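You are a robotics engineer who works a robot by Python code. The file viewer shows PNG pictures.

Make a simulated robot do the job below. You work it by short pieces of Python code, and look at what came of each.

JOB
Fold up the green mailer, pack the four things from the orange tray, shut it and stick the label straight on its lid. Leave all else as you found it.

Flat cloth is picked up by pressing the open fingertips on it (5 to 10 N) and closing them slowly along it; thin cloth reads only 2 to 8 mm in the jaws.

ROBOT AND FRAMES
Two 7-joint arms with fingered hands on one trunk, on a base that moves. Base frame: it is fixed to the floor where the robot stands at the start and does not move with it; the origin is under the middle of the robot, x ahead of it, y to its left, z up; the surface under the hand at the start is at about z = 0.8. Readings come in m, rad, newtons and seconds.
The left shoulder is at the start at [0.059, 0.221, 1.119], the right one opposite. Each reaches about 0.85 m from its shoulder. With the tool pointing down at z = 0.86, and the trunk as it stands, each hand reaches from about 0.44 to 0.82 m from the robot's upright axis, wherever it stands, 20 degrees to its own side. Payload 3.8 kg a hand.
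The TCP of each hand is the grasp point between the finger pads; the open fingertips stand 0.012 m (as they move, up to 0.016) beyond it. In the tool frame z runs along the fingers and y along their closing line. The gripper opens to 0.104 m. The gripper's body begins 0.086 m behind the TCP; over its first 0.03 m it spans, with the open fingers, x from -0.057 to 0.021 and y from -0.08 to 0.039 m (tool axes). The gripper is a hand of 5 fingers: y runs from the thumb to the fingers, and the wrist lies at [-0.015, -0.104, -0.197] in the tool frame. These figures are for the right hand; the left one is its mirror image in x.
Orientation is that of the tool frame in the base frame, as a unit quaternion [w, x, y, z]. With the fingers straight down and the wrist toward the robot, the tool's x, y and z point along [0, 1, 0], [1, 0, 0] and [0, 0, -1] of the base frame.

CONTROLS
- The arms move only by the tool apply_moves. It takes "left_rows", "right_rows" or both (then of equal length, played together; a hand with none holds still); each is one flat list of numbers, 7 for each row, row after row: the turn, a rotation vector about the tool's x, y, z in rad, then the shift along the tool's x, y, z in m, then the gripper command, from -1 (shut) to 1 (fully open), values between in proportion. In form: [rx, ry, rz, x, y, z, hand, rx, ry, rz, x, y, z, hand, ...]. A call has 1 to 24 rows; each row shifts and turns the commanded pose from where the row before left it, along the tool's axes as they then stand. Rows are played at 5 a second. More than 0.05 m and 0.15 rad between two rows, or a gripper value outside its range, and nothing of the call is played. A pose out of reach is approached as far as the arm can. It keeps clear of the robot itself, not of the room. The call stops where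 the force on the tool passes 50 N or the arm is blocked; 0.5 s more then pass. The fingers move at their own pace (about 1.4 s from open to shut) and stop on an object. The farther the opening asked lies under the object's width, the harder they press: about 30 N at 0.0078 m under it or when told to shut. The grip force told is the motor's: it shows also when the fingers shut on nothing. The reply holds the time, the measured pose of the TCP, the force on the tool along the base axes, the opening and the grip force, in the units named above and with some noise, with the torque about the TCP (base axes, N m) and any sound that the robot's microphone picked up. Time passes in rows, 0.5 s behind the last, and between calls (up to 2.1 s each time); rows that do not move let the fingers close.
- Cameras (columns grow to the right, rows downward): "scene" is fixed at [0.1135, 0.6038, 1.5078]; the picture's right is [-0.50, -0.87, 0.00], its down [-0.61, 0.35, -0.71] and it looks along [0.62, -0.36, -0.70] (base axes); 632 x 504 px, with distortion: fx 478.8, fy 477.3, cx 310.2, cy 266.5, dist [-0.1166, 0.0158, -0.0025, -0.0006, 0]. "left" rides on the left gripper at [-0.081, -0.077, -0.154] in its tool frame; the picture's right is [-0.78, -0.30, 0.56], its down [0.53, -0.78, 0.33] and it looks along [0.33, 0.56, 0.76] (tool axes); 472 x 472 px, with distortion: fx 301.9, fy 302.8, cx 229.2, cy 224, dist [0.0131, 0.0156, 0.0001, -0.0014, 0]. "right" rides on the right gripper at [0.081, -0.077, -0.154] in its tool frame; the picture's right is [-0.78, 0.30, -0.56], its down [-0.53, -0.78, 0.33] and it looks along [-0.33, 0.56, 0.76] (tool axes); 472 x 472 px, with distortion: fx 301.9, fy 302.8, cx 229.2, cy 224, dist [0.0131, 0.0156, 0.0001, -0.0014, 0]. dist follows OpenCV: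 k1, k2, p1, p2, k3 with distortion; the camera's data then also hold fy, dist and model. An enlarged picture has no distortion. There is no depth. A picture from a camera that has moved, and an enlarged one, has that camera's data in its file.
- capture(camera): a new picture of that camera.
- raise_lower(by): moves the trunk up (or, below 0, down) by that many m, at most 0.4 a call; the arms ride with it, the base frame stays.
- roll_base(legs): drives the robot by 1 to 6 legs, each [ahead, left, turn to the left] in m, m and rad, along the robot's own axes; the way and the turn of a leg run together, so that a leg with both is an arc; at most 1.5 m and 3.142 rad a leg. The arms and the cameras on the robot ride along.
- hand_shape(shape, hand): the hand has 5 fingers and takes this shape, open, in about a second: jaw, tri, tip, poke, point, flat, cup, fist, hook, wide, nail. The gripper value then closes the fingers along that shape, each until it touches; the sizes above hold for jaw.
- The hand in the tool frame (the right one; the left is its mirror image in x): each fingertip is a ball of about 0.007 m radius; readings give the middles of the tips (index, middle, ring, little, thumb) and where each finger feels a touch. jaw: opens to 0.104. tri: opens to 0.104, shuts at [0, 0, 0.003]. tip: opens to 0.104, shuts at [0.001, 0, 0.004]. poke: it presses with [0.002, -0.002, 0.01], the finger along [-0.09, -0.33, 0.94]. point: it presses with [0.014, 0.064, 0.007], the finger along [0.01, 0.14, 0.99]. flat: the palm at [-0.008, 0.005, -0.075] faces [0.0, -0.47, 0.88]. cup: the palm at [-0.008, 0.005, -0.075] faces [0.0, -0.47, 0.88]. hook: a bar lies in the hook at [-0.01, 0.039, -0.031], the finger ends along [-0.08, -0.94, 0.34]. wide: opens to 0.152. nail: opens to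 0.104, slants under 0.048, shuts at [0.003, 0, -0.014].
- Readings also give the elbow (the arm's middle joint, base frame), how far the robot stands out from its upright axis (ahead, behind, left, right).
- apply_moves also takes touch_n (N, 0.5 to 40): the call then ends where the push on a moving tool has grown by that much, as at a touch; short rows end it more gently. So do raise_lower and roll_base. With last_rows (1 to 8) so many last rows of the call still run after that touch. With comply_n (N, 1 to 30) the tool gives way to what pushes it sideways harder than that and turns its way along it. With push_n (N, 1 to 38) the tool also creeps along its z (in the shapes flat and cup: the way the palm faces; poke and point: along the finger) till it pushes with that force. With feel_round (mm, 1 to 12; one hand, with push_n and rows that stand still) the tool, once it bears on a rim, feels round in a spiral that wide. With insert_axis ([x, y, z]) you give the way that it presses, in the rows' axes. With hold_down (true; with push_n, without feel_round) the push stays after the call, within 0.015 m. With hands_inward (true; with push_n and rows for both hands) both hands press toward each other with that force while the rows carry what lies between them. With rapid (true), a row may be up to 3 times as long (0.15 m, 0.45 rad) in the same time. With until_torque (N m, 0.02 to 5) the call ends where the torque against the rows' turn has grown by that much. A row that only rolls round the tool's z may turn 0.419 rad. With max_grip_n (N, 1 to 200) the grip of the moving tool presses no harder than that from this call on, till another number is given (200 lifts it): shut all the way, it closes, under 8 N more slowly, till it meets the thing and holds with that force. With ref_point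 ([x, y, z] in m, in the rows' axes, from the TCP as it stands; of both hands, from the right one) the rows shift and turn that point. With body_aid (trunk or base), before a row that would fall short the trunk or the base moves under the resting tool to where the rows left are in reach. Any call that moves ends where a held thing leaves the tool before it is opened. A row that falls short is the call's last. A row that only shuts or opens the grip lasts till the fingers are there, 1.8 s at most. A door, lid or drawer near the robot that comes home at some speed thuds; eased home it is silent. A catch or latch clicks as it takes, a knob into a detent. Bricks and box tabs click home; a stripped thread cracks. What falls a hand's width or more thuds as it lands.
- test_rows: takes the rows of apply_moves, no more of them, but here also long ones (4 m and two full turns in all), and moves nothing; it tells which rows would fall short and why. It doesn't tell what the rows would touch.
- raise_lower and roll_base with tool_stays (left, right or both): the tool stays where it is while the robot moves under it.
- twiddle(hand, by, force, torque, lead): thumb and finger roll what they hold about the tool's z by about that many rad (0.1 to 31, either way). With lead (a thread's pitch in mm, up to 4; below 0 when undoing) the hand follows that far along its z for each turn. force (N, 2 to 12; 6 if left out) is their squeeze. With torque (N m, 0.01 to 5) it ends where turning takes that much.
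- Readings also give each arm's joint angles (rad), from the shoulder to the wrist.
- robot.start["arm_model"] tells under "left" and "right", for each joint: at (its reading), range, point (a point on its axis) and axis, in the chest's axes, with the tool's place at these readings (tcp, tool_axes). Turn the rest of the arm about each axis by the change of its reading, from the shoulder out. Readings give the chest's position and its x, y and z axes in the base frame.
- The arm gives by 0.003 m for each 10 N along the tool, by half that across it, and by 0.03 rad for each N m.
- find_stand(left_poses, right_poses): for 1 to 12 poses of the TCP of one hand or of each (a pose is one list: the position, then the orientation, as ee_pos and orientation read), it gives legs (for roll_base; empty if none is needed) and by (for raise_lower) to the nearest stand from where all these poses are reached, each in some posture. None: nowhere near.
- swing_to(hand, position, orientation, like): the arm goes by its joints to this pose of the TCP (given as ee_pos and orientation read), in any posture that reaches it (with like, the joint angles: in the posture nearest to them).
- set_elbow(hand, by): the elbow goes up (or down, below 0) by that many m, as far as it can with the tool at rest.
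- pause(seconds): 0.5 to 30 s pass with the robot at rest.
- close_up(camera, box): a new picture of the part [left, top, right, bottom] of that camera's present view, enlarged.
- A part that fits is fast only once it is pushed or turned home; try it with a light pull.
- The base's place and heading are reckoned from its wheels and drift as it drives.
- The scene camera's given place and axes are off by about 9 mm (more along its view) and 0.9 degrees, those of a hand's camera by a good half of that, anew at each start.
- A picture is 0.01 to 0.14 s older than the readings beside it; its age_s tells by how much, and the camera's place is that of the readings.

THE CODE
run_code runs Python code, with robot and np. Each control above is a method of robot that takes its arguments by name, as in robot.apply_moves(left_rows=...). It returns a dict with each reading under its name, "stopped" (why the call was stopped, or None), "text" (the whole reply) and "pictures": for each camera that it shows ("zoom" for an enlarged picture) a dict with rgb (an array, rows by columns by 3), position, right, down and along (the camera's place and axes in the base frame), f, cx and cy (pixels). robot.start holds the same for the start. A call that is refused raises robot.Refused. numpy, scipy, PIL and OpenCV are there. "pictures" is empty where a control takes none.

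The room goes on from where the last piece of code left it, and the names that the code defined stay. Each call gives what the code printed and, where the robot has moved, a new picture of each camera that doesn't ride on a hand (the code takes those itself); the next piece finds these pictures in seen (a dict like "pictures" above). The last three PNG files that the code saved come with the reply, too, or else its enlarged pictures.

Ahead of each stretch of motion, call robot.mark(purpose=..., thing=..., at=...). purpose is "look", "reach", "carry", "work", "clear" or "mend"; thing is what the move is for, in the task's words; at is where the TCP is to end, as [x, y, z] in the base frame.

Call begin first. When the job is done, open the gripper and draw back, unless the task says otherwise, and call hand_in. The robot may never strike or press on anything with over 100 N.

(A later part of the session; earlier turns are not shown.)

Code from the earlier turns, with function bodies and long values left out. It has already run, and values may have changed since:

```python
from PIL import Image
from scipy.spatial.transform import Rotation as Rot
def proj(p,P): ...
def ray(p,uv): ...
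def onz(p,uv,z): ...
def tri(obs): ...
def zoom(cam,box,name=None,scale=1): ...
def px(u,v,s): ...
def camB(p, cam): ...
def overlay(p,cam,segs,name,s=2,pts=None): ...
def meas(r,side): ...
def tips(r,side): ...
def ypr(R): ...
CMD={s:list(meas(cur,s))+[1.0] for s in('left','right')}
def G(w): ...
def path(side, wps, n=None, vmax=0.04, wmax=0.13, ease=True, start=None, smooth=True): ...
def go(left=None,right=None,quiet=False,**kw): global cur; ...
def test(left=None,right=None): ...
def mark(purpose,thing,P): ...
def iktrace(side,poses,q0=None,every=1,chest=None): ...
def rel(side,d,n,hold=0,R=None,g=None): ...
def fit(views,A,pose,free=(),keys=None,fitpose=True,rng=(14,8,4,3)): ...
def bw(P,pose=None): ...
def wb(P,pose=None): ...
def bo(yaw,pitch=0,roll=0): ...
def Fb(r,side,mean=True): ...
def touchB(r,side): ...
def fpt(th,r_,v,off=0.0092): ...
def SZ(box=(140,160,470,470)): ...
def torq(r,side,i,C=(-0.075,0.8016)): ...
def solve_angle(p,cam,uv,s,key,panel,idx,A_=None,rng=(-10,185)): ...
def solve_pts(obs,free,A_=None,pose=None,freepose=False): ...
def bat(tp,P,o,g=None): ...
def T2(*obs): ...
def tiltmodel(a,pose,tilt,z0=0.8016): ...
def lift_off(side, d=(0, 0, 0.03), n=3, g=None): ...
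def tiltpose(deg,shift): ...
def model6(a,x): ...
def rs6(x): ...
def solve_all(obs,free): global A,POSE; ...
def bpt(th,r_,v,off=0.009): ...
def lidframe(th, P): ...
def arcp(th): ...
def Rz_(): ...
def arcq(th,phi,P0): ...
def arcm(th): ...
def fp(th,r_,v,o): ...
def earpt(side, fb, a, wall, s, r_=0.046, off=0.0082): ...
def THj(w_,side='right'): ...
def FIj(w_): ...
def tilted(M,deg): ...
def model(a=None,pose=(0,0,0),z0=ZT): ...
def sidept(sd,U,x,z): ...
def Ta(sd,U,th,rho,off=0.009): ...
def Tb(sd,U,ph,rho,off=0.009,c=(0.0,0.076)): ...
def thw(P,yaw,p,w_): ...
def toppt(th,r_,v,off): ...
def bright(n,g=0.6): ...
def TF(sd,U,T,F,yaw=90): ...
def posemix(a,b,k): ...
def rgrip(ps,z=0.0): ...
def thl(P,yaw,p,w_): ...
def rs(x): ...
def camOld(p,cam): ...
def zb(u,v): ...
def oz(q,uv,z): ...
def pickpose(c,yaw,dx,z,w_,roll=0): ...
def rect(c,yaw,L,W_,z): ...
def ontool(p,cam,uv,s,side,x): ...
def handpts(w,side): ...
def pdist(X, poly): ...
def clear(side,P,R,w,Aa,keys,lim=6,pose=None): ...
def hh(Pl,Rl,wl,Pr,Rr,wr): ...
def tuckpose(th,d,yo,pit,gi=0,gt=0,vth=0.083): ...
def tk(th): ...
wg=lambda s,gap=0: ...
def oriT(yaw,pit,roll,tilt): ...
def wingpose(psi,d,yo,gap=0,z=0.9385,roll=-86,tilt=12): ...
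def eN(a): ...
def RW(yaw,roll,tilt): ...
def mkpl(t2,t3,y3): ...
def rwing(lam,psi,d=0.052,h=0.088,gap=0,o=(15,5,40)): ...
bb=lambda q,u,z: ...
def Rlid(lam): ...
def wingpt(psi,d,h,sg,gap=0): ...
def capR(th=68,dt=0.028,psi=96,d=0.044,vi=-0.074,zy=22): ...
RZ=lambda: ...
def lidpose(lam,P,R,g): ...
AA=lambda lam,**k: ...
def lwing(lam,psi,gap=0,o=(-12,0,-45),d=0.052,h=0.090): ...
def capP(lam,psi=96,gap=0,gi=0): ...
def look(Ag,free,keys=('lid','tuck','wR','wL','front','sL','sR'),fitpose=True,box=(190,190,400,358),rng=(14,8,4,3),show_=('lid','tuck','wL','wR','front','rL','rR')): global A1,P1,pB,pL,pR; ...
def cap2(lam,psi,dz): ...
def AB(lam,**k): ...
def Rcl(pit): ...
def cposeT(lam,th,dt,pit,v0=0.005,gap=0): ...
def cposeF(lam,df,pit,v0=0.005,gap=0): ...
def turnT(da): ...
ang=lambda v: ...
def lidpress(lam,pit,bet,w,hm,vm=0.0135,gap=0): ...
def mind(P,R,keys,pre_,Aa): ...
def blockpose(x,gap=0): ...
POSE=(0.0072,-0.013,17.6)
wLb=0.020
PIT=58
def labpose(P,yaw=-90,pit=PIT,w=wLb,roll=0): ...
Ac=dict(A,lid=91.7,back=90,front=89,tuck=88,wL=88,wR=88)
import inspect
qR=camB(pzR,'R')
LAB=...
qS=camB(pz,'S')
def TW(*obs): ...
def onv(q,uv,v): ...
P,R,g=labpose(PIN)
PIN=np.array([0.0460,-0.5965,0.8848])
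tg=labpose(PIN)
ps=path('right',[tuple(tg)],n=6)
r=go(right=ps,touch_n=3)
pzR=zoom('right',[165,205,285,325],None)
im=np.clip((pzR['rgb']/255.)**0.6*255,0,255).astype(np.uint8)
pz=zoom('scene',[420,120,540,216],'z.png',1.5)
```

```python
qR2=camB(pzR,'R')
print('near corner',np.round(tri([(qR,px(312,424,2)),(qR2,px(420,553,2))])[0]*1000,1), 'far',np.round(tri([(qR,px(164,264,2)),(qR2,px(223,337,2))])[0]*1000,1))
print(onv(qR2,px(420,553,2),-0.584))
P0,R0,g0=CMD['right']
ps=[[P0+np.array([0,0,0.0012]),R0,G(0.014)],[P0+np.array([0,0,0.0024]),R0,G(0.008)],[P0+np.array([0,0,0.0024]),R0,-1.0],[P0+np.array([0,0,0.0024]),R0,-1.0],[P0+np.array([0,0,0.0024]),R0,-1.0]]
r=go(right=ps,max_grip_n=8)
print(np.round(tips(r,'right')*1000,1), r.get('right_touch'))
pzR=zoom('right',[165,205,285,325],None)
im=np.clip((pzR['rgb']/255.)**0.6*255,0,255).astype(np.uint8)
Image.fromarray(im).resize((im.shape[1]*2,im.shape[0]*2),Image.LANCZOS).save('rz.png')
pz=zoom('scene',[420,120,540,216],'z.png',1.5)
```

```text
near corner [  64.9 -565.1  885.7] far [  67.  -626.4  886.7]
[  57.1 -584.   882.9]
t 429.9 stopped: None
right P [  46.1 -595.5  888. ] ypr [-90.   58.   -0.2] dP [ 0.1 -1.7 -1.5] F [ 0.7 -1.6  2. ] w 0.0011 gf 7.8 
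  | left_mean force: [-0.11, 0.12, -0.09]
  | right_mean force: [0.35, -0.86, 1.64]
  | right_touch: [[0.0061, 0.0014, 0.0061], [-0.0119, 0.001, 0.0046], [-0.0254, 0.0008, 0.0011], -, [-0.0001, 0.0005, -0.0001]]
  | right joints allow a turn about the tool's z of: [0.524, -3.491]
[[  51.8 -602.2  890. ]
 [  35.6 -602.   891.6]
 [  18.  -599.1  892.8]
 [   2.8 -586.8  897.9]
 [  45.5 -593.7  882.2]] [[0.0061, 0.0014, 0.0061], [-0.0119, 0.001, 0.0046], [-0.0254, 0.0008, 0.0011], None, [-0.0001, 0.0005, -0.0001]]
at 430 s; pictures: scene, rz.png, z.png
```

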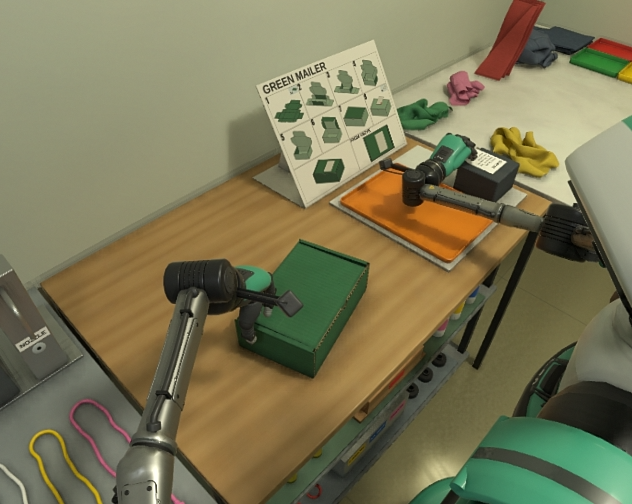

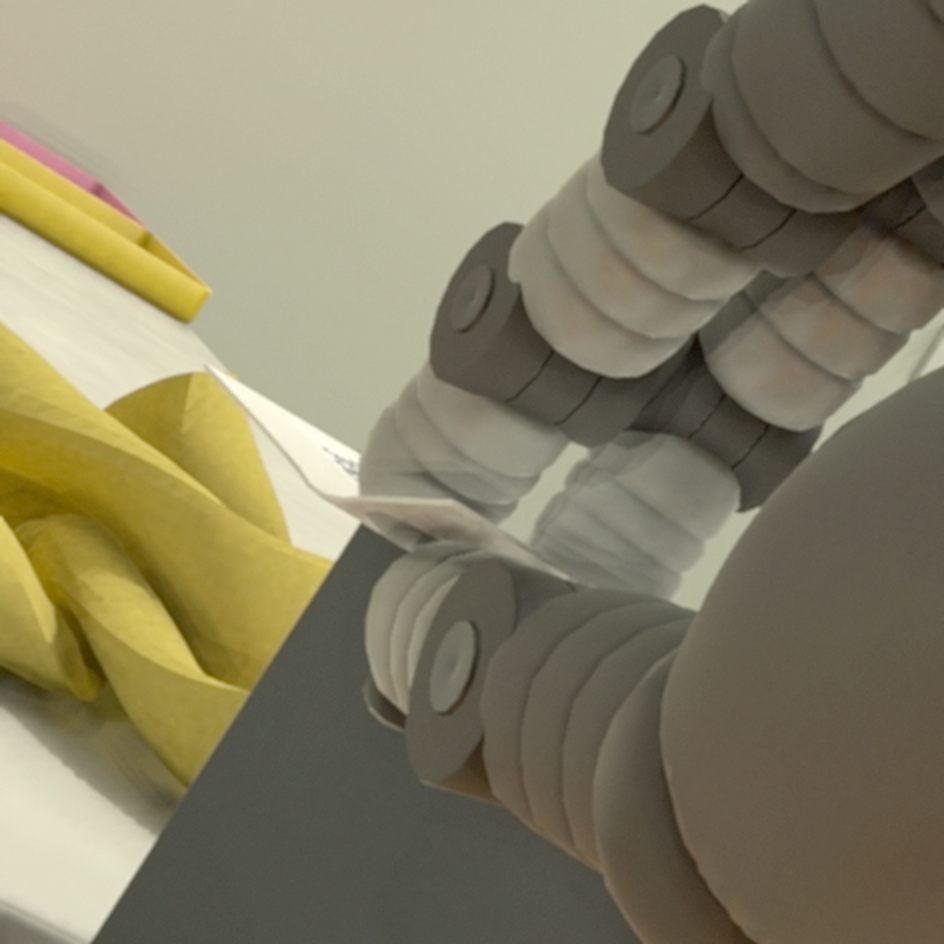

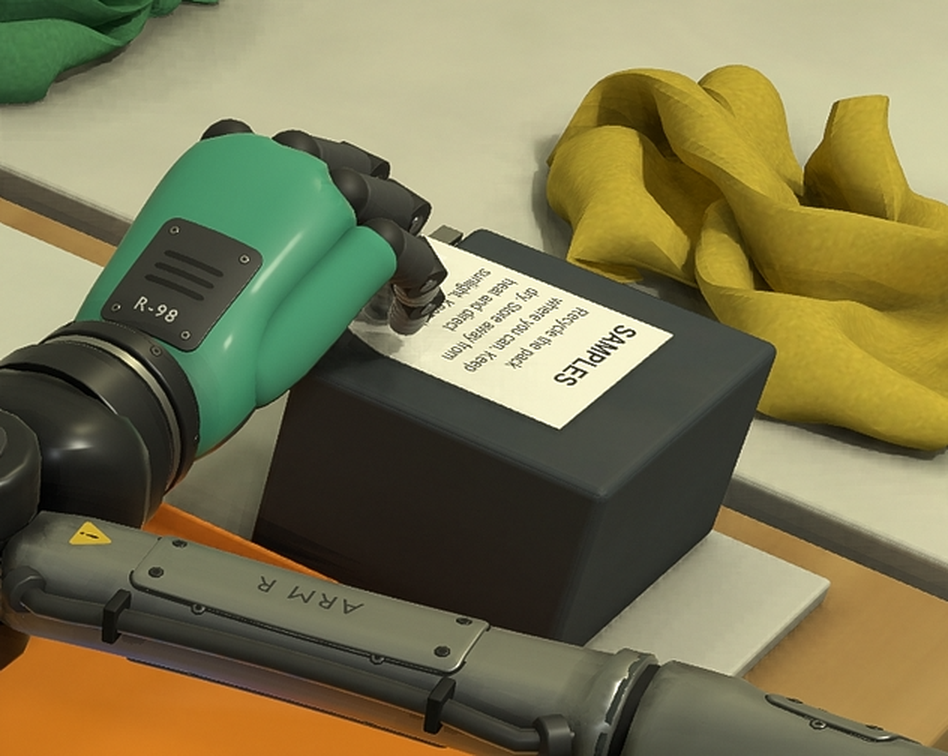

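```python
P0,R0,g0=CMD['right']
mark('carry','label',P0+np.array([-0.006,-0.002,0.025]))
ps=rel('right',[-0.006,-0.002,0.025],6)
r=go(right=ps,touch_n=6)
print(np.round(tips(r,'right')*1000,1), r.get('right_touch'))
pzR=zoom('right',[135,175,335,375],None)
im=np.clip((pzR['rgb']/255.)**0.6*255,0,255).astype(np.uint8)
Image.fromarray(im).resize((im.shape[1]*2,im.shape[0]*2),Image.LANCZOS).save('rz.png')
pz=zoom('scene',[420,120,540,216],'z.png',1.5)
```

```text
t 431.5 stopped: None
right P [  40.5 -597.   911.8] ypr [-90.   57.9  -0.2] dP [ 0.5 -1.2 -2.7] F [ 1.9 -0.7  0.8] w 0.0 gf 8.4 
  | right_touch: [[0.0074, 0.001, 0.0034], [-0.0097, -0.0006, 0.0027], [-0.0264, -0.0031, -0.0008], -, [0.0002, -0.0004, 0.0031]]
  | right joints allow a turn about the tool's z of: [0.698, -3.491]
[[  46.2 -603.7  913.8]
 [  29.  -602.3  914.3]
 [  13.5 -598.1  913.9]
 [  -2.6 -588.   920.6]
 [  41.8 -595.2  905.9]] [[0.0074, 0.001, 0.0034], [-0.0097, -0.0006, 0.0027], [-0.0264, -0.0031, -0.0008], None, [0.0002, -0.0004, 0.0031]]
at 431 s; pictures: scene, rz.png, z.png
```

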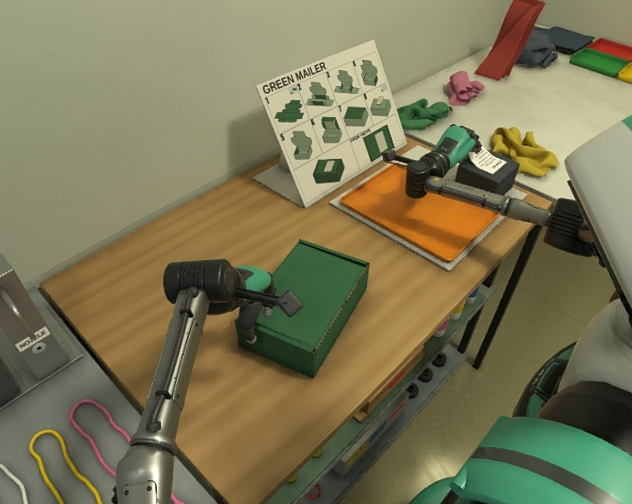

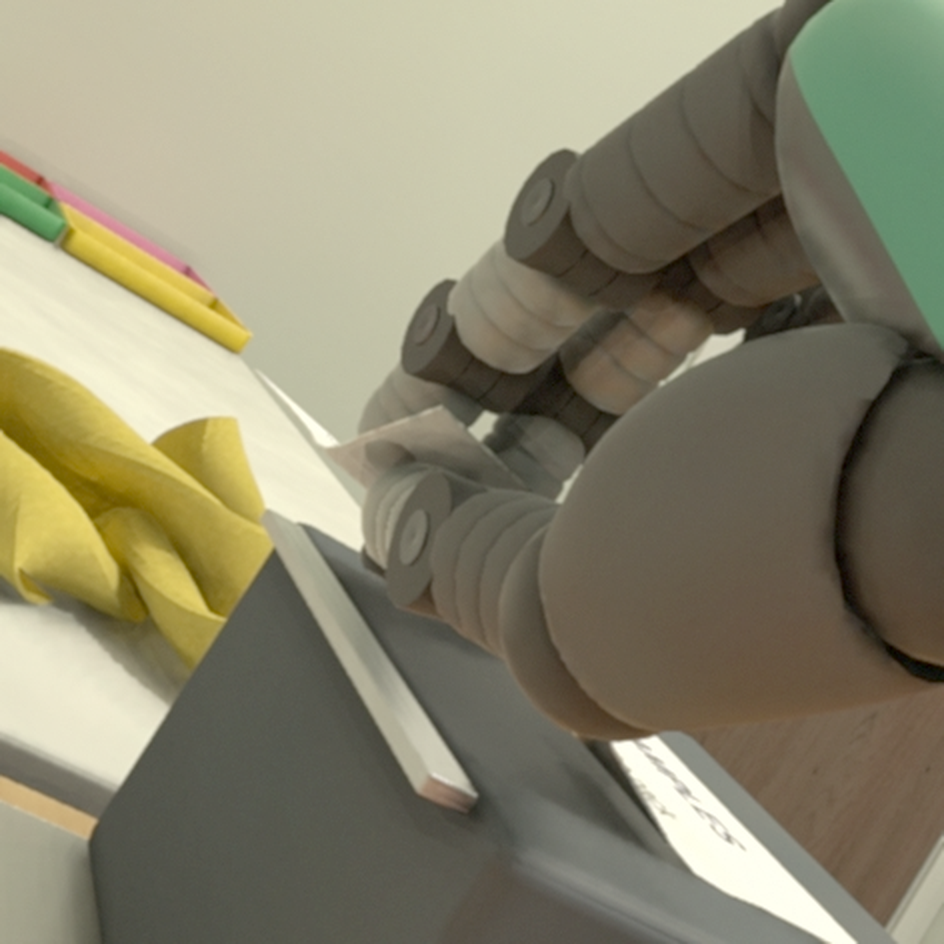

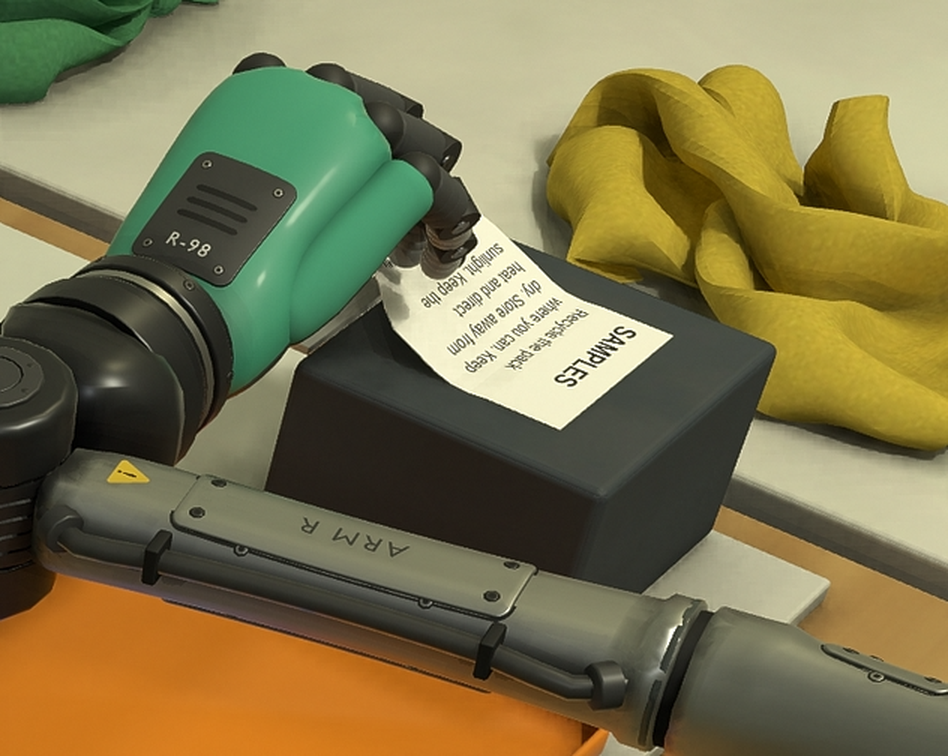

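```python
P0,R0,g0=CMD['right']
e=P0+np.array([-0.010,0.004,0.075])
mark('carry','label',e)
ps=path('right',[(P0+np.array([-0.008,0,0.030]),None,None),(e,None,None)],n=10,ease=False)
r=go(right=ps,touch_n=6)
print(np.round(tips(r,'right')*1000,1), r.get('right_touch'))
pR=robot.capture(camera='right')['pictures']['right']
im=np.clip((pR['rgb']/255.)**0.7*255,0,255).astype(np.uint8)
Image.fromarray(im).resize((944,944),Image.LANCZOS).save('r.png')
pz=zoom('scene',[420,90,560,202],'z.png',1.5)
```

```text
t 435.0 stopped: None
right P [  28.1 -591.8  989.9] ypr [-90.   57.9  -0.2] dP [-1.9 -0.   0.4] F [ 0.4  0.1 -0.3] w 0.0 gf 7.7 
  | right_touch: [[0.0073, 0.0019, 0.0024], [-0.009, -0.0009, 0.0039], [-0.0252, -0.0036, -0.001], -, [-0.0011, 0.0001, 0.0028]]
  | right joints allow a turn about the tool's z of: [1.222, -3.665]
[[  33.8 -598.5  991.9]
 [  17.8 -597.6  991.4]
 [   1.2 -591.9  992.2]
 [ -15.  -582.8  998.7]
 [  27.7 -589.7  983.9]] [[0.0073, 0.0019, 0.0024], [-0.009, -0.0009, 0.0039], [-0.0252, -0.0036, -0.001], None, [-0.0011, 0.0001, 0.0028]]
at 435 s; pictures: scene, r.png, z.png
```

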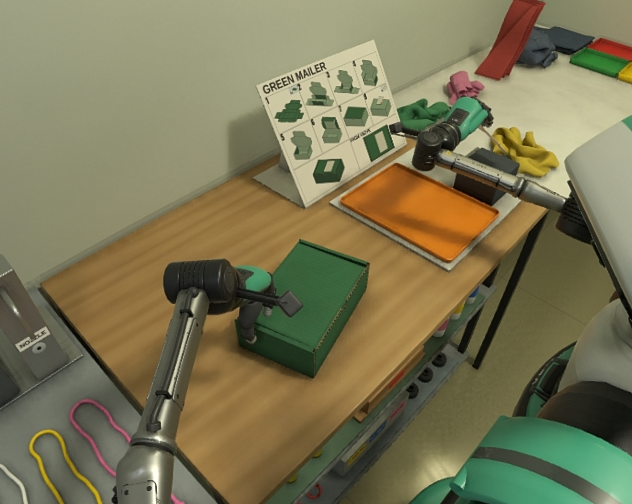

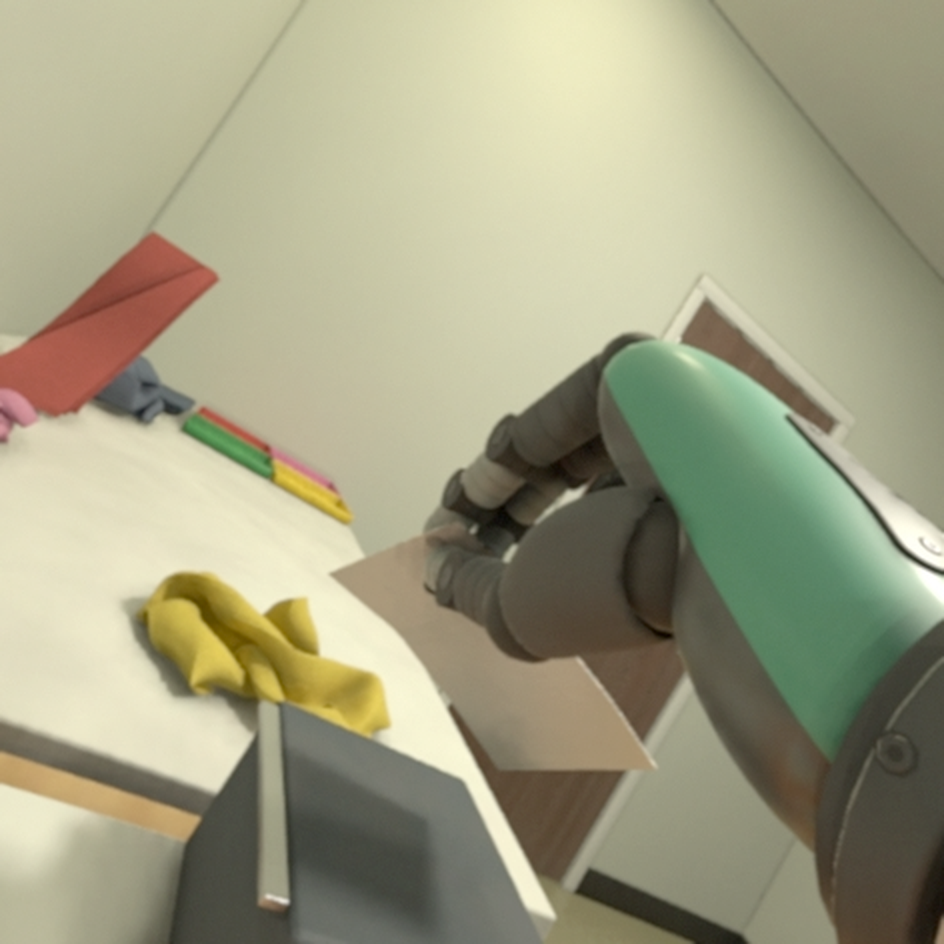

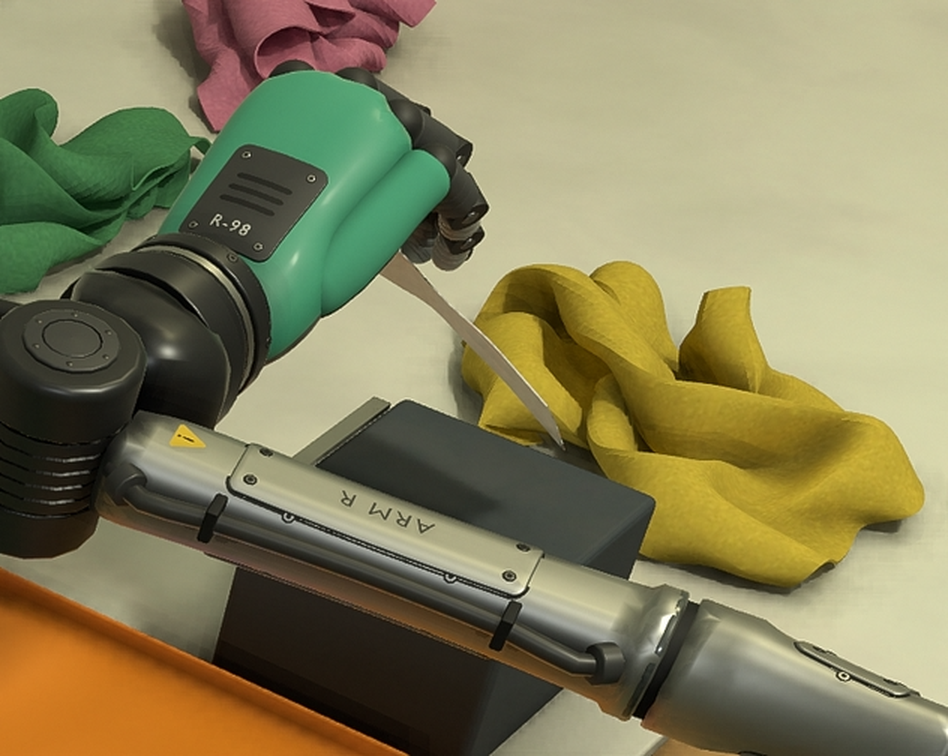

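```python
pzR=zoom('right',[150,230,350,430],None)
im=np.clip((pzR['rgb']/255.)**0.7*255,0,255).astype(np.uint8)
Image.fromarray(im).resize((944,944),Image.LANCZOS).save('rz.png')
pz=zoom('scene',[465,112,515,164],None)
print(pz['rgb'].shape)
Image.fromarray(pz['rgb']).resize((pz['rgb'].shape[1]*2,pz['rgb'].shape[0]*2),Image.LANCZOS).save('z.png')
pzL=robot.capture(camera='left')['pictures']['left']
qL=camB(pzL,'L');print(proj(qL,np.array([[0.03,-0.59,0.99],[-0.05,-0.63,0.92]])))
```

```text
(504, 632, 3)
[[ 227.0636199  -332.03620741]
 [ 315.365844   -321.77821526]]
at 435 s; pictures: rz.png, z.png
```

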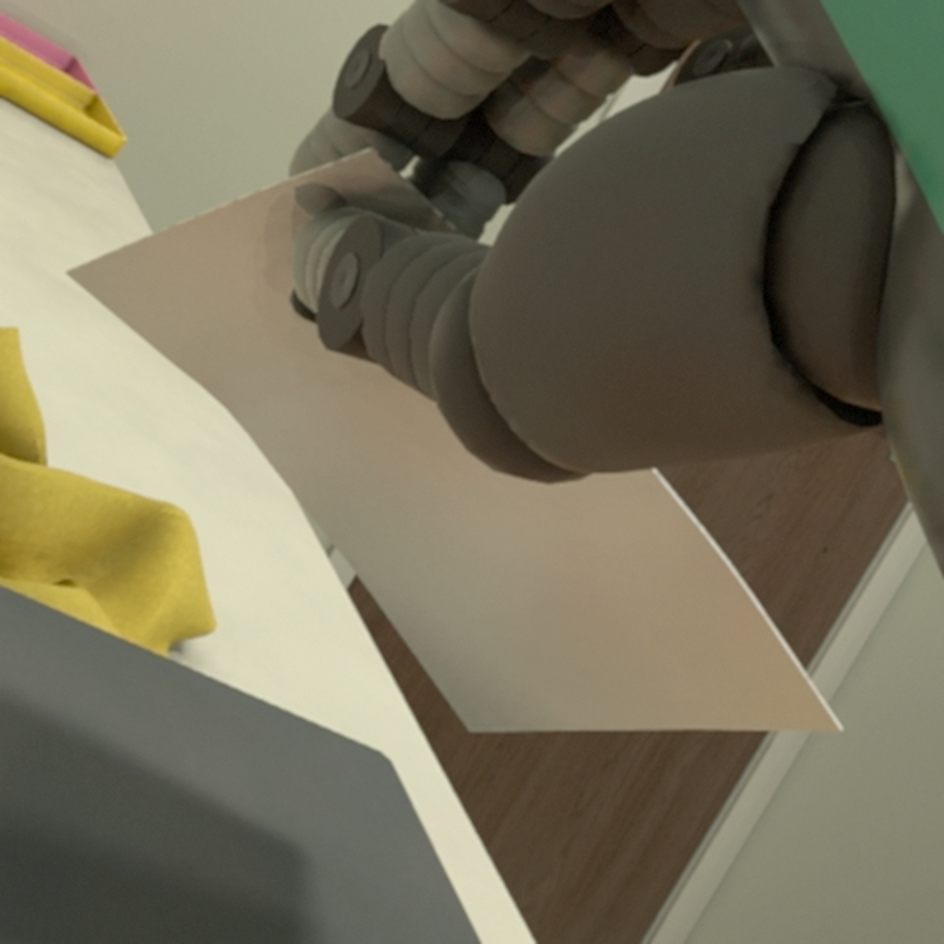

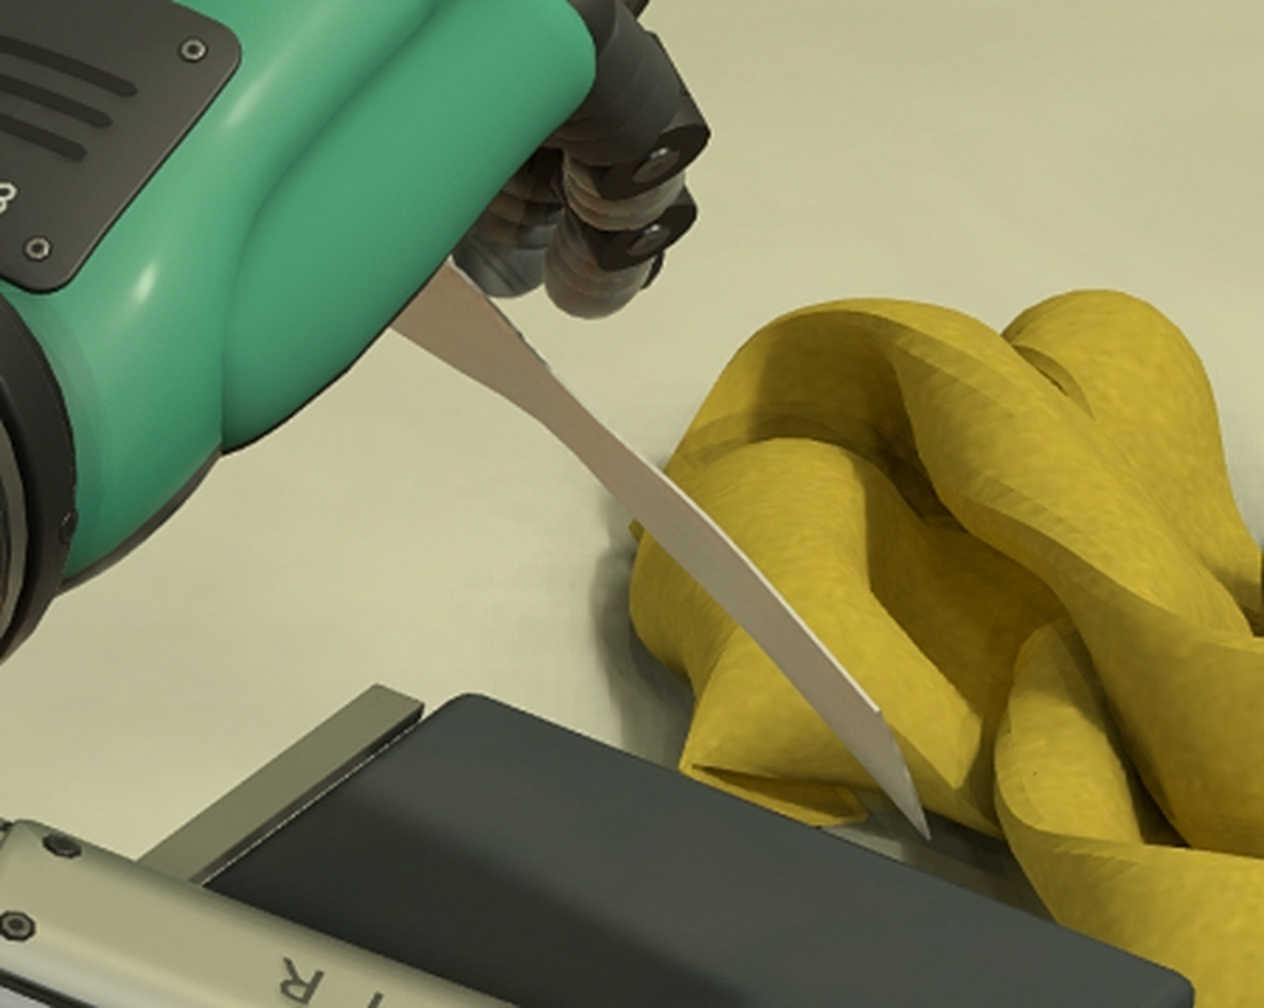

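```python
Pm,Rm=meas(r,'right')
cN,e1=TW((pz,'S',2,(879,711)),(pzR,'R',2,(843,729)))
cF,e2=TW((pz,'S',2,(929,839)),(pzR,'R',2,(469,732)))
print(cN,e1,cF,e2,np.linalg.norm(cN-cF))
qR=camB(pzR,'R');o=qR['position']*1000
def onsph(uv,C,rad):
    d=ray(qR,px(*uv,2))[0];d=d/np.linalg.norm(d);b=d@(o-C);c=(o-C)@(o-C)-rad**2;D=b*b-c
    return [np.round(o+d*(-b+s*np.sqrt(max(D,0))),1) for s in(-1,1)],round(D,1)
T=Pm*1000+Rm@np.array([0,0,3.])
print('pinch',T)
print('far barcode corner',onsph((67,272),T,np.hypot(11,62)),onsph((67,272),cF,113))
print('near barcode corner',onsph((372,149),T,np.hypot(11,14)),onsph((372,149),cN,113))
for c in (cN,cF): print('tool',np.round(Rm.T@(c-Pm*1000),1),np.linalg.norm(c-T))
```

```text
[ -70.3 -574.5  960.6] 2.9 [ -61.  -634.7  912.6] 3.1 77.55340095701803
pinch [  28.05530035 -594.37408059  988.30445079]
far barcode corner ([array([  73. , -553.3,  972.3]), array([  48.5, -641.2,  951.5])], np.float64(2190.1)) ([array([  44. , -657.4,  947.6]), array([  36.7, -683.6,  941.4])], np.float64(194.7))
near barcode corner ([array([  39.2, -583.6,  997.1]), array([  27.7, -610.5,  995.8])], np.float64(214.0)) ([array([  35.2, -593. ,  996.7]), array([  14.6, -641. ,  994.3])], np.float64(682.9))
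tool [-98.3 -34.3   1. ] 104.09745808749116
tool [-88.8 -42.9  77.5] 123.64542112895361
at 435 s; pictures: none, as the robot has not moved
```

```python
print(Ac, POSE)
bF=np.array([47.5,-645,950.5]);bN=np.array([38.5,-585,997.])
LT={k:Rm.T@(v/1000-Pm) for k,v in dict(cN=cN,cF=cF,bF=bF,bN=bN).items()}
print({k:np.round(v*1000,1) for k,v in LT.items()})
pB=zoom('scene',[220,225,400,385],None)
Image.fromarray(pB['rgb']).resize((1264,1008),Image.LANCZOS).save('b.png')
print(robot.start['arm_model']['right'])
```

```text
{'front': 89, 'eFL': 90, 'eFR': 90, 'back': 90, 'lid': 91.7, 'wR': 88, 'eBR': 90, 'tilt': 0, 'sR': 90, 'rR': 90, 'iR': 90, 'eBL': 90, 'sL': 90, 'rL': 90, 'iL': 90, 'tuck': 88, 'wL': 88} (0.0072, -0.013, 17.6)
{'cN': array([-98.3, -34.3,   1. ]), 'cF': array([-88.8, -42.9,  77.5]), 'bF': array([19.5, -5. , 66. ]), 'bN': array([10.4,  2.4, -9.6])}
{'at': [1.81724, 0.24976, -1.36991, 1.58528, -2.12284, 1.61513, -1.87571], 'range': [[-1.15192, 2.96706], [-0.40143, 2.56563], [-2.56563, 2.56563], [0.03491, 2.51327], [-2.86234, 2.86234], [-2.00713, 2.00713], [-3.00197, 3.00197]], 'point': [[0.0397, -0.1522, 0.0002], [0.0397, -0.2212, 0.0002], [0.122, -0.2429, 0.0209], [0.3196, -0.2653, 0.0767], [0.3656, -0.1722, 0.11], [0.4041, 0.0403, 0.1656], [0.4442, 0.0403, 0.128]], 'axis': [[0.0, -1.0, -0.0001], [0.2441, 0.0001, -0.9697], [0.9397, -0.2471, 0.2365], [-0.287, -0.1935, 0.9382], [0.1725, 0.9529, 0.2494], [-0.6518, 0.3002, -0.6964], [0.7301, 0.0001, -0.6833]], 'slides': [False, False, False, False, False, False, False], 'tcp': [0.5409, 0.0553, -0.0107], 'tool_axes': [[0.0, 1.0, 0.0001], [0.9851, 0.0, 0.1719], [0.1719, 0.0001, -0.9851]]}
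at 435 s; pictures: b.png
```

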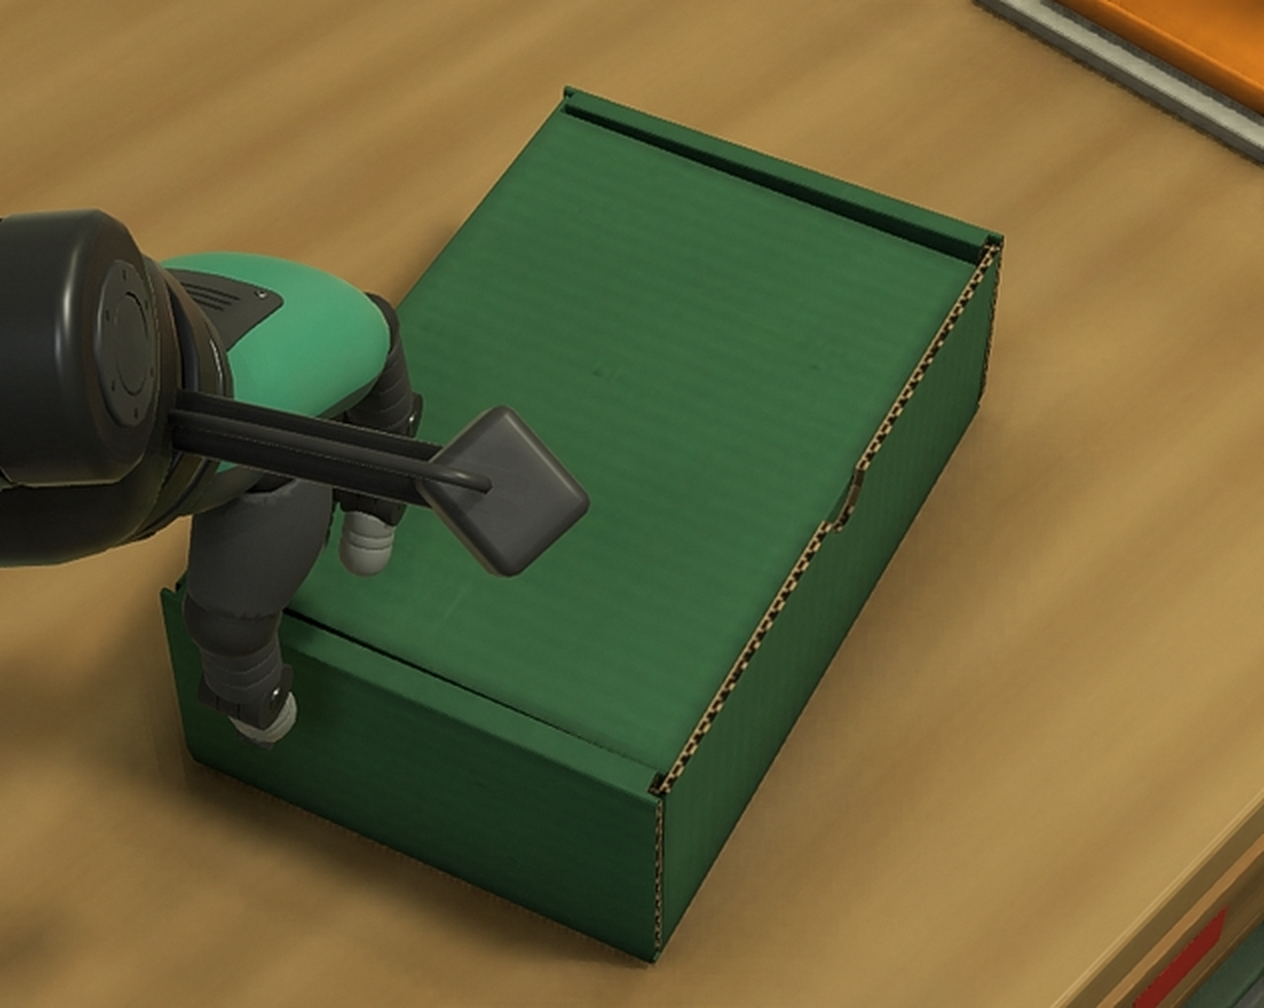

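```python
pL=robot.capture(camera='left')['pictures']['left']
A1,P1=fit([(pB,'S'),(pL,'L')],Ac,POSE,free=['lid','front'],keys=['lid','front','sL','sR','rL','rR'],fitpose=True,rng=(8,5,3,3))
print(A1,P1)
Ms=[v for k,v in model(A1,P1,0.8015).items() if k in ('lid','front','rL','rR','sL')]
overlay(pB,'S',Ms,'b.png',2)
qB=camB(pB,'S')
for nm,uv,z in [('back right top',(567,89),0.880),('front right top',(1002,237),0.880),('front left top',(657,797),0.880),('back left top',(162,591),0.880),('front left bottom',(655,965),0.8),('front right bottom',(980,405),0.8),('back left bottom',(192,758),0.8)]:
    print(nm,np.round(wb(onz(qB,px(*uv,2),z)[0],P1)*1000,1))
pc=zoom('scene',[300,110,410,198],None)
Image.fromarray(pc['rgb']).resize((1264,1008),Image.LANCZOS).save('c.png')
```

```text
pose [  5.3 -13.6] 16.62 {'lid': np.float64(93.9), 'front': np.float64(92.7)} n [217, 240] med 1.0
{'front': np.float64(92.7368281911664), 'eFL': 90, 'eFR': 90, 'back': 90, 'lid': np.float64(93.93991050524451), 'wR': 88, 'eBR': 90, 'tilt': 0, 'sR': 90, 'rR': 90, 'iR': 90, 'eBL': 90, 'sL': 90, 'rL': 90, 'iL': 90, 'tuck': 88, 'wL': 88} (np.float64(0.005258659630097467), np.float64(-0.01360209391472227), np.float64(16.616130928293707))
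back right top [  73.4 -113.1  880. ]
front right top [ -76.3 -113.5  880. ]
front left top [-75.7 116.8 880. ]
back left top [ 74.1 118.2 880. ]
front left bottom [-75.1 116.2 800. ]
front right bottom [ -74.4 -117.3  800. ]
back left bottom [ 75.9 116.2 800. ]
at 435 s; pictures: b.png, c.png
```

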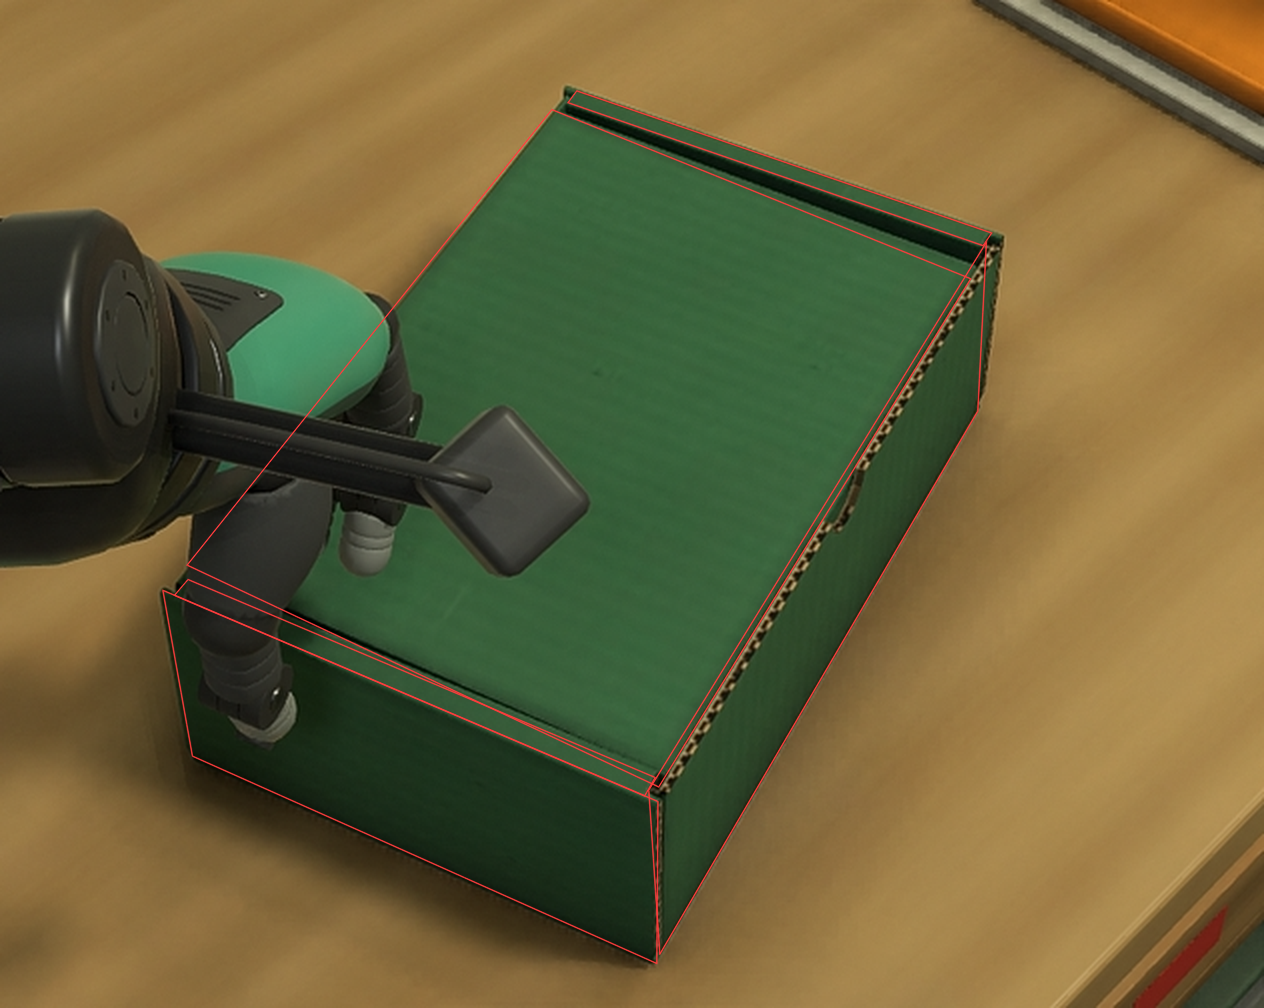

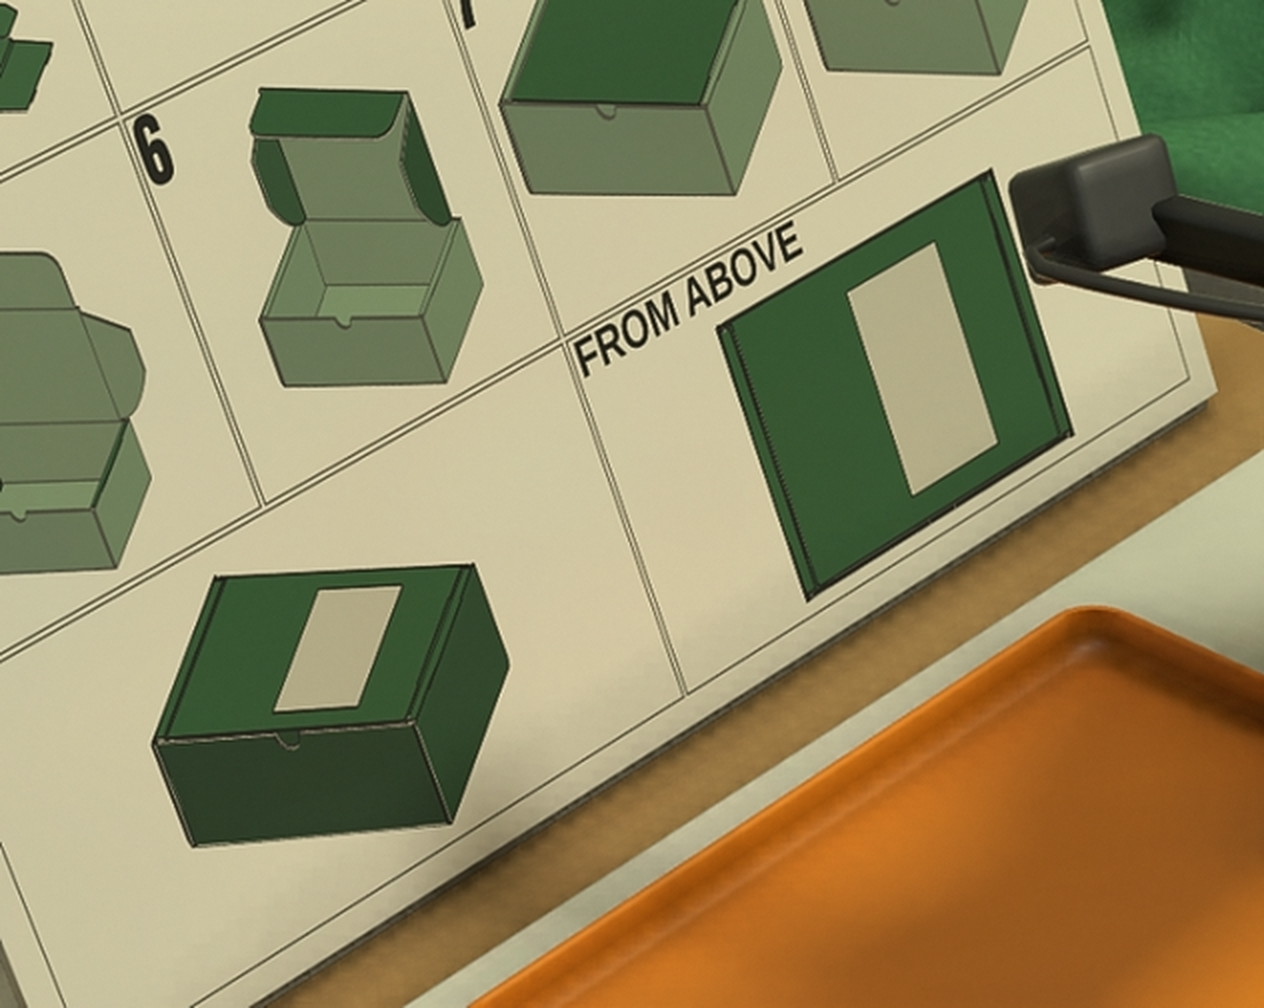

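```python
POSE=(0.0050,-0.0130,16.8)
Ac['lid']=92.3
def labR(LT,tilt,slope=1.7):
    a=LT['cF']-LT['bF'];a/=np.linalg.norm(a)
    s=(LT['cF']+LT['bF']-LT['cN']-LT['bN'])/2;s-=a*(a@s);s/=np.linalg.norm(s)
    A=np.array([np.cos(np.radians(slope)),0,np.sin(np.radians(slope))]);S=np.array([0,np.cos(np.radians(tilt)),-np.sin(np.radians(tilt))]);S-=A*(A@S);S/=np.linalg.norm(S)
    Rb=np.stack([A,S,np.cross(A,S)],1)@np.stack([a,s,np.cross(a,s)],1).T
    return Rot.from_euler('z',POSE[2],degrees=True).as_matrix()@Rb
ZL=0.8752
def labT(LT,tilt,h,v=0.0178,slope=1.7,U=0):
    R=labR(LT,tilt,slope);m=(LT['cF']+LT['bF'])/2
    return bw([U,v,ZL+h])-R@m,R
for tilt in (42,38,34,30):
    P,R=labT(LT,tilt,0)
    hp=handpts(0.0,'right')
    low={k:round(float(((P+v[:,:3]@R.T)[:,2]-v[:,3]).min()),3) for k,v in hp.items() if k[0] in 'twcp'}
    print(tilt,np.round(wb(P)*1000,1),np.round(ypr(R),1),low)
    print('  cam',np.round(P+R@np.array([0.081,-0.077,-0.154]),3),'wrist',np.round(P+R@np.array([-0.015,-0.104,-0.197]),3))
Ph,Rh=labT(LT,36,0.035)
wps=[(np.array([0.035,-0.50,1.0]),(-62,48,0),None),(np.array([0.05,-0.38,1.0]),(-15,38,0),None),(np.array([0.05,-0.25,1.0]),(35,38,0),None),(np.array([0.01,-0.14,0.985]),(80,48,ypr(Rh)[2]*0.6),None),(Ph,Rh,None)]
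pr=path('right',wps,wmax=0.12)
print(len(pr));iktrace('right',pr,every=2)
```

```text
42 [-49.  -31.7 920.7] [113.3  53.7 -20.7] {'t0': 0.899, 't1': 0.899, 't2': 0.902, 't3': 0.917, 'p10': 0.94, 'p20': 0.945, 'p30': 0.954, 'w0': 0.917, 'c0': 0.898}
  cam [-0.045 -0.247  0.919] wrist [ 0.057 -0.259  0.957]
38 [-48.9 -34.9 917.2] [111.9  57.9 -21.1] {'t0': 0.893, 't1': 0.893, 't2': 0.894, 't3': 0.908, 'p10': 0.928, 'p20': 0.933, 'p30': 0.943, 'w0': 0.898, 'c0': 0.882}
  cam [-0.043 -0.25   0.903] wrist [ 0.059 -0.264  0.938]
34 [-48.8 -37.7 913.4] [110.5  62.2 -21.5] {'t0': 0.887, 't1': 0.885, 't2': 0.885, 't3': 0.898, 'p10': 0.916, 'p20': 0.921, 'p30': 0.93, 'w0': 0.879, 'c0': 0.865}
  cam [-0.042 -0.251  0.887] wrist [ 0.06  -0.267  0.919]
30 [-48.6 -40.4 909.4] [109.   66.5 -21.7] {'t0': 0.881, 't1': 0.877, 't2': 0.877, 't3': 0.889, 'p10': 0.903, 'p20': 0.908, 'p30': 0.918, 'w0': 0.859, 'c0': 0.849}
  cam [-0.042 -0.252  0.871] wrist [ 0.062 -0.269  0.899]
34
0 [ 0.03  -0.583  0.991] [-88.  57.  -0.] e0.000 [ 0.73  0.44 -0.04  1.42 -1.18 -1.48  1.17] elb [-0.31 -0.34  0.91] wr [ 0.01 -0.36  1.01] d0.508
2 [ 0.032 -0.545  0.996] [-76.  53.  -1.] e0.000 [ 0.63  0.21  0.16  1.68 -1.21 -1.24  0.94] elb [-0.32 -0.28  0.87] wr [-0.03 -0.33  1.03] d0.459
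4 [ 0.035 -0.506  1.   ] [-64.  49.  -0.] e0.000 [ 0.54  0.21  0.15  1.89 -0.95 -1.21  0.76] elb [-0.34 -0.29  0.86] wr [-0.07 -0.32  1.05] d0.413
6 [ 0.038 -0.47   1.   ] [-51.  46.  -1.] e0.000 [ 0.46  0.26  0.15  2.03 -0.68 -1.19  0.62] elb [-0.36 -0.3   0.86] wr [-0.11 -0.31  1.06] d0.379
8 [ 0.044 -0.437  1.   ] [-38.  43.  -1.] e0.000 [ 0.41  0.32  0.17  2.12 -0.38 -1.17  0.5 ] elb [-0.38 -0.32  0.86] wr [-0.13 -0.32  1.07] d0.357
10 [ 0.049 -0.406  1.   ] [-25.  40.  -1.] e0.000 [ 0.37  0.42  0.2   2.16 -0.07 -1.15  0.4 ] elb [-0.39 -0.34  0.86] wr [-0.14 -0.33  1.08] d0.346
12 [ 0.05  -0.373  1.   ] [-12.  38.   0.] e0.000 [ 0.34  0.54  0.22  2.17  0.25 -1.1   0.32] elb [-0.4  -0.37  0.88] wr [-0.15 -0.34  1.09] d0.343
14 [ 0.05  -0.338  1.   ] [ 1. 38.  0.] e0.000 [ 0.29  0.66  0.22  2.16  0.55 -0.99  0.22] elb [-0.41 -0.4   0.9 ] wr [-0.15 -0.36  1.09] d0.346
16 [ 0.05  -0.303  1.   ] [14. 38.  0.] e0.000 [ 0.29  0.78  0.19  2.11  0.87 -0.87  0.06] elb [-0.42 -0.43  0.92] wr [-0.14 -0.37  1.09] d0.360
18 [ 0.05  -0.269  1.   ] [27. 38.  0.] e0.000 [ 0.36  0.85  0.11  2.02  1.21 -0.82 -0.2 ] elb [-0.41 -0.44  0.94] wr [-0.12 -0.38  1.09] d0.381
20 [ 0.049 -0.236  1.   ] [40. 40. -1.] e0.000 [ 0.45  0.81  0.05  1.92  1.49 -0.88 -0.51] elb [-0.39 -0.43  0.93] wr [-0.1  -0.38  1.09] d0.405
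22 [ 0.041 -0.206  0.997] [53. 43. -4.] e0.000 [ 0.51  0.66  0.06  1.83  1.64 -1.05 -0.81] elb [-0.37 -0.4   0.91] wr [-0.08 -0.38  1.07] d0.425
24 [ 0.028 -0.176  0.992] [65. 46. -8.] e0.000 [ 0.57  0.55  0.05  1.75  1.75 -1.22 -1.03] elb [-0.35 -0.37  0.9 ] wr [-0.06 -0.37  1.06] d0.444
26 [ 0.013 -0.147  0.987] [ 77.  48. -12.] e0.000 [ 0.64  0.52 -0.02  1.65  1.87 -1.35 -1.21] elb [-0.33 -0.36  0.9 ] wr [-0.03 -0.36  1.04] d0.465
28 [ 0.    -0.119  0.979] [ 88.  52. -14.] e0.000 [ 0.71  0.47 -0.11  1.51  2.01 -1.47 -1.38] elb [-0.31 -0.35  0.91] wr [-0.   -0.34  1.02] d0.492
30 [-0.014 -0.091  0.967] [ 99.  56. -17.] e0.000 [ 0.8   0.42 -0.23  1.35  2.14 -1.61 -1.55] elb [-0.29 -0.33  0.92] wr [ 0.03 -0.31  0.99] d0.522
32 [-0.028 -0.067  0.953] [109.  59. -21.] e0.000 [ 0.89  0.38 -0.37  1.18  2.24 -1.74 -1.7 ] elb [-0.27 -0.32  0.93] wr [ 0.05 -0.27  0.97] d0.548
33 [-0.031 -0.062  0.95 ] [111.  60. -21.] e0.000 [ 0.91  0.37 -0.4   1.14  2.27 -1.77 -1.74] elb [-0.26 -0.31  0.93] wr [ 0.06 -0.27  0.96] d0.554
at 435 s; pictures: none, as the robot has not moved
```

```python
print(min(min((p[0]+p[1]@v)[2] for v in LT.values()) for p in pr))
print([round(float(min((p[0]+p[1]@v)[2] for v in LT.values())),3) for p in pr])
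test(None,pr)
mark('carry','label',Ph)
r=go(right=pr)
print(r.get('right_touch'))
def snap():
    global pB,pL,pR,pzR,pzL
    pB=zoom('scene',[255,215,405,335],None);Image.fromarray(pB['rgb']).resize((1264,1008),Image.LANCZOS).save('b.png')
    pL=robot.capture(camera='left')['pictures']['left'];Image.fromarray(pL['rgb']).resize((944,944),Image.LANCZOS).save('l.png')
    pR=robot.capture(camera='right')['pictures']['right'];Image.fromarray(pR['rgb']).resize((944,944),Image.LANCZOS).save('r.png')
snap()
```

```text
0.9084884126098836
[0.913, 0.915, 0.917, 0.917, 0.917, 0.916, 0.916, 0.916, 0.916, 0.915, 0.914, 0.913, 0.912, 0.912, 0.912, 0.912, 0.912, 0.912, 0.912, 0.912, 0.914, 0.916, 0.918, 0.919, 0.92, 0.921, 0.922, 0.923, 0.922, 0.92, 0.918, 0.915, 0.911, 0.908]
every row is in reach
right fingertips at the last pose, as now bent (base frame): [[0.584, 0.277, 0.95], [0.597, 0.286, 0.954], [0.613, 0.291, 0.961], [0.629, 0.292, 0.972], [0.596, 0.277, 0.943]]
t 442.8 stopped: None
right P [-33.9 -62.2 950. ] ypr [111.1  60.2 -21.3] dP [-2.7 -0.4 -0.3] F [-0.6  0.1 -1.1] w 0.0 gf 8.3 
  | right_touch: [[0.0056, 0.0012, 0.0038], [-0.0086, -0.001, 0.0028], [-0.0261, -0.0041, -0.0003], -, [-0.0012, 0.0005, 0.0023]]
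  | right joints allow a turn about the tool's z of: [1.745, -1.222]
[[0.0056, 0.0012, 0.0038], [-0.0086, -0.001, 0.0028], [-0.0261, -0.0041, -0.0003], None, [-0.0012, 0.0005, 0.0023]]
at 443 s; pictures: scene, b.png, l.png, r.png
```

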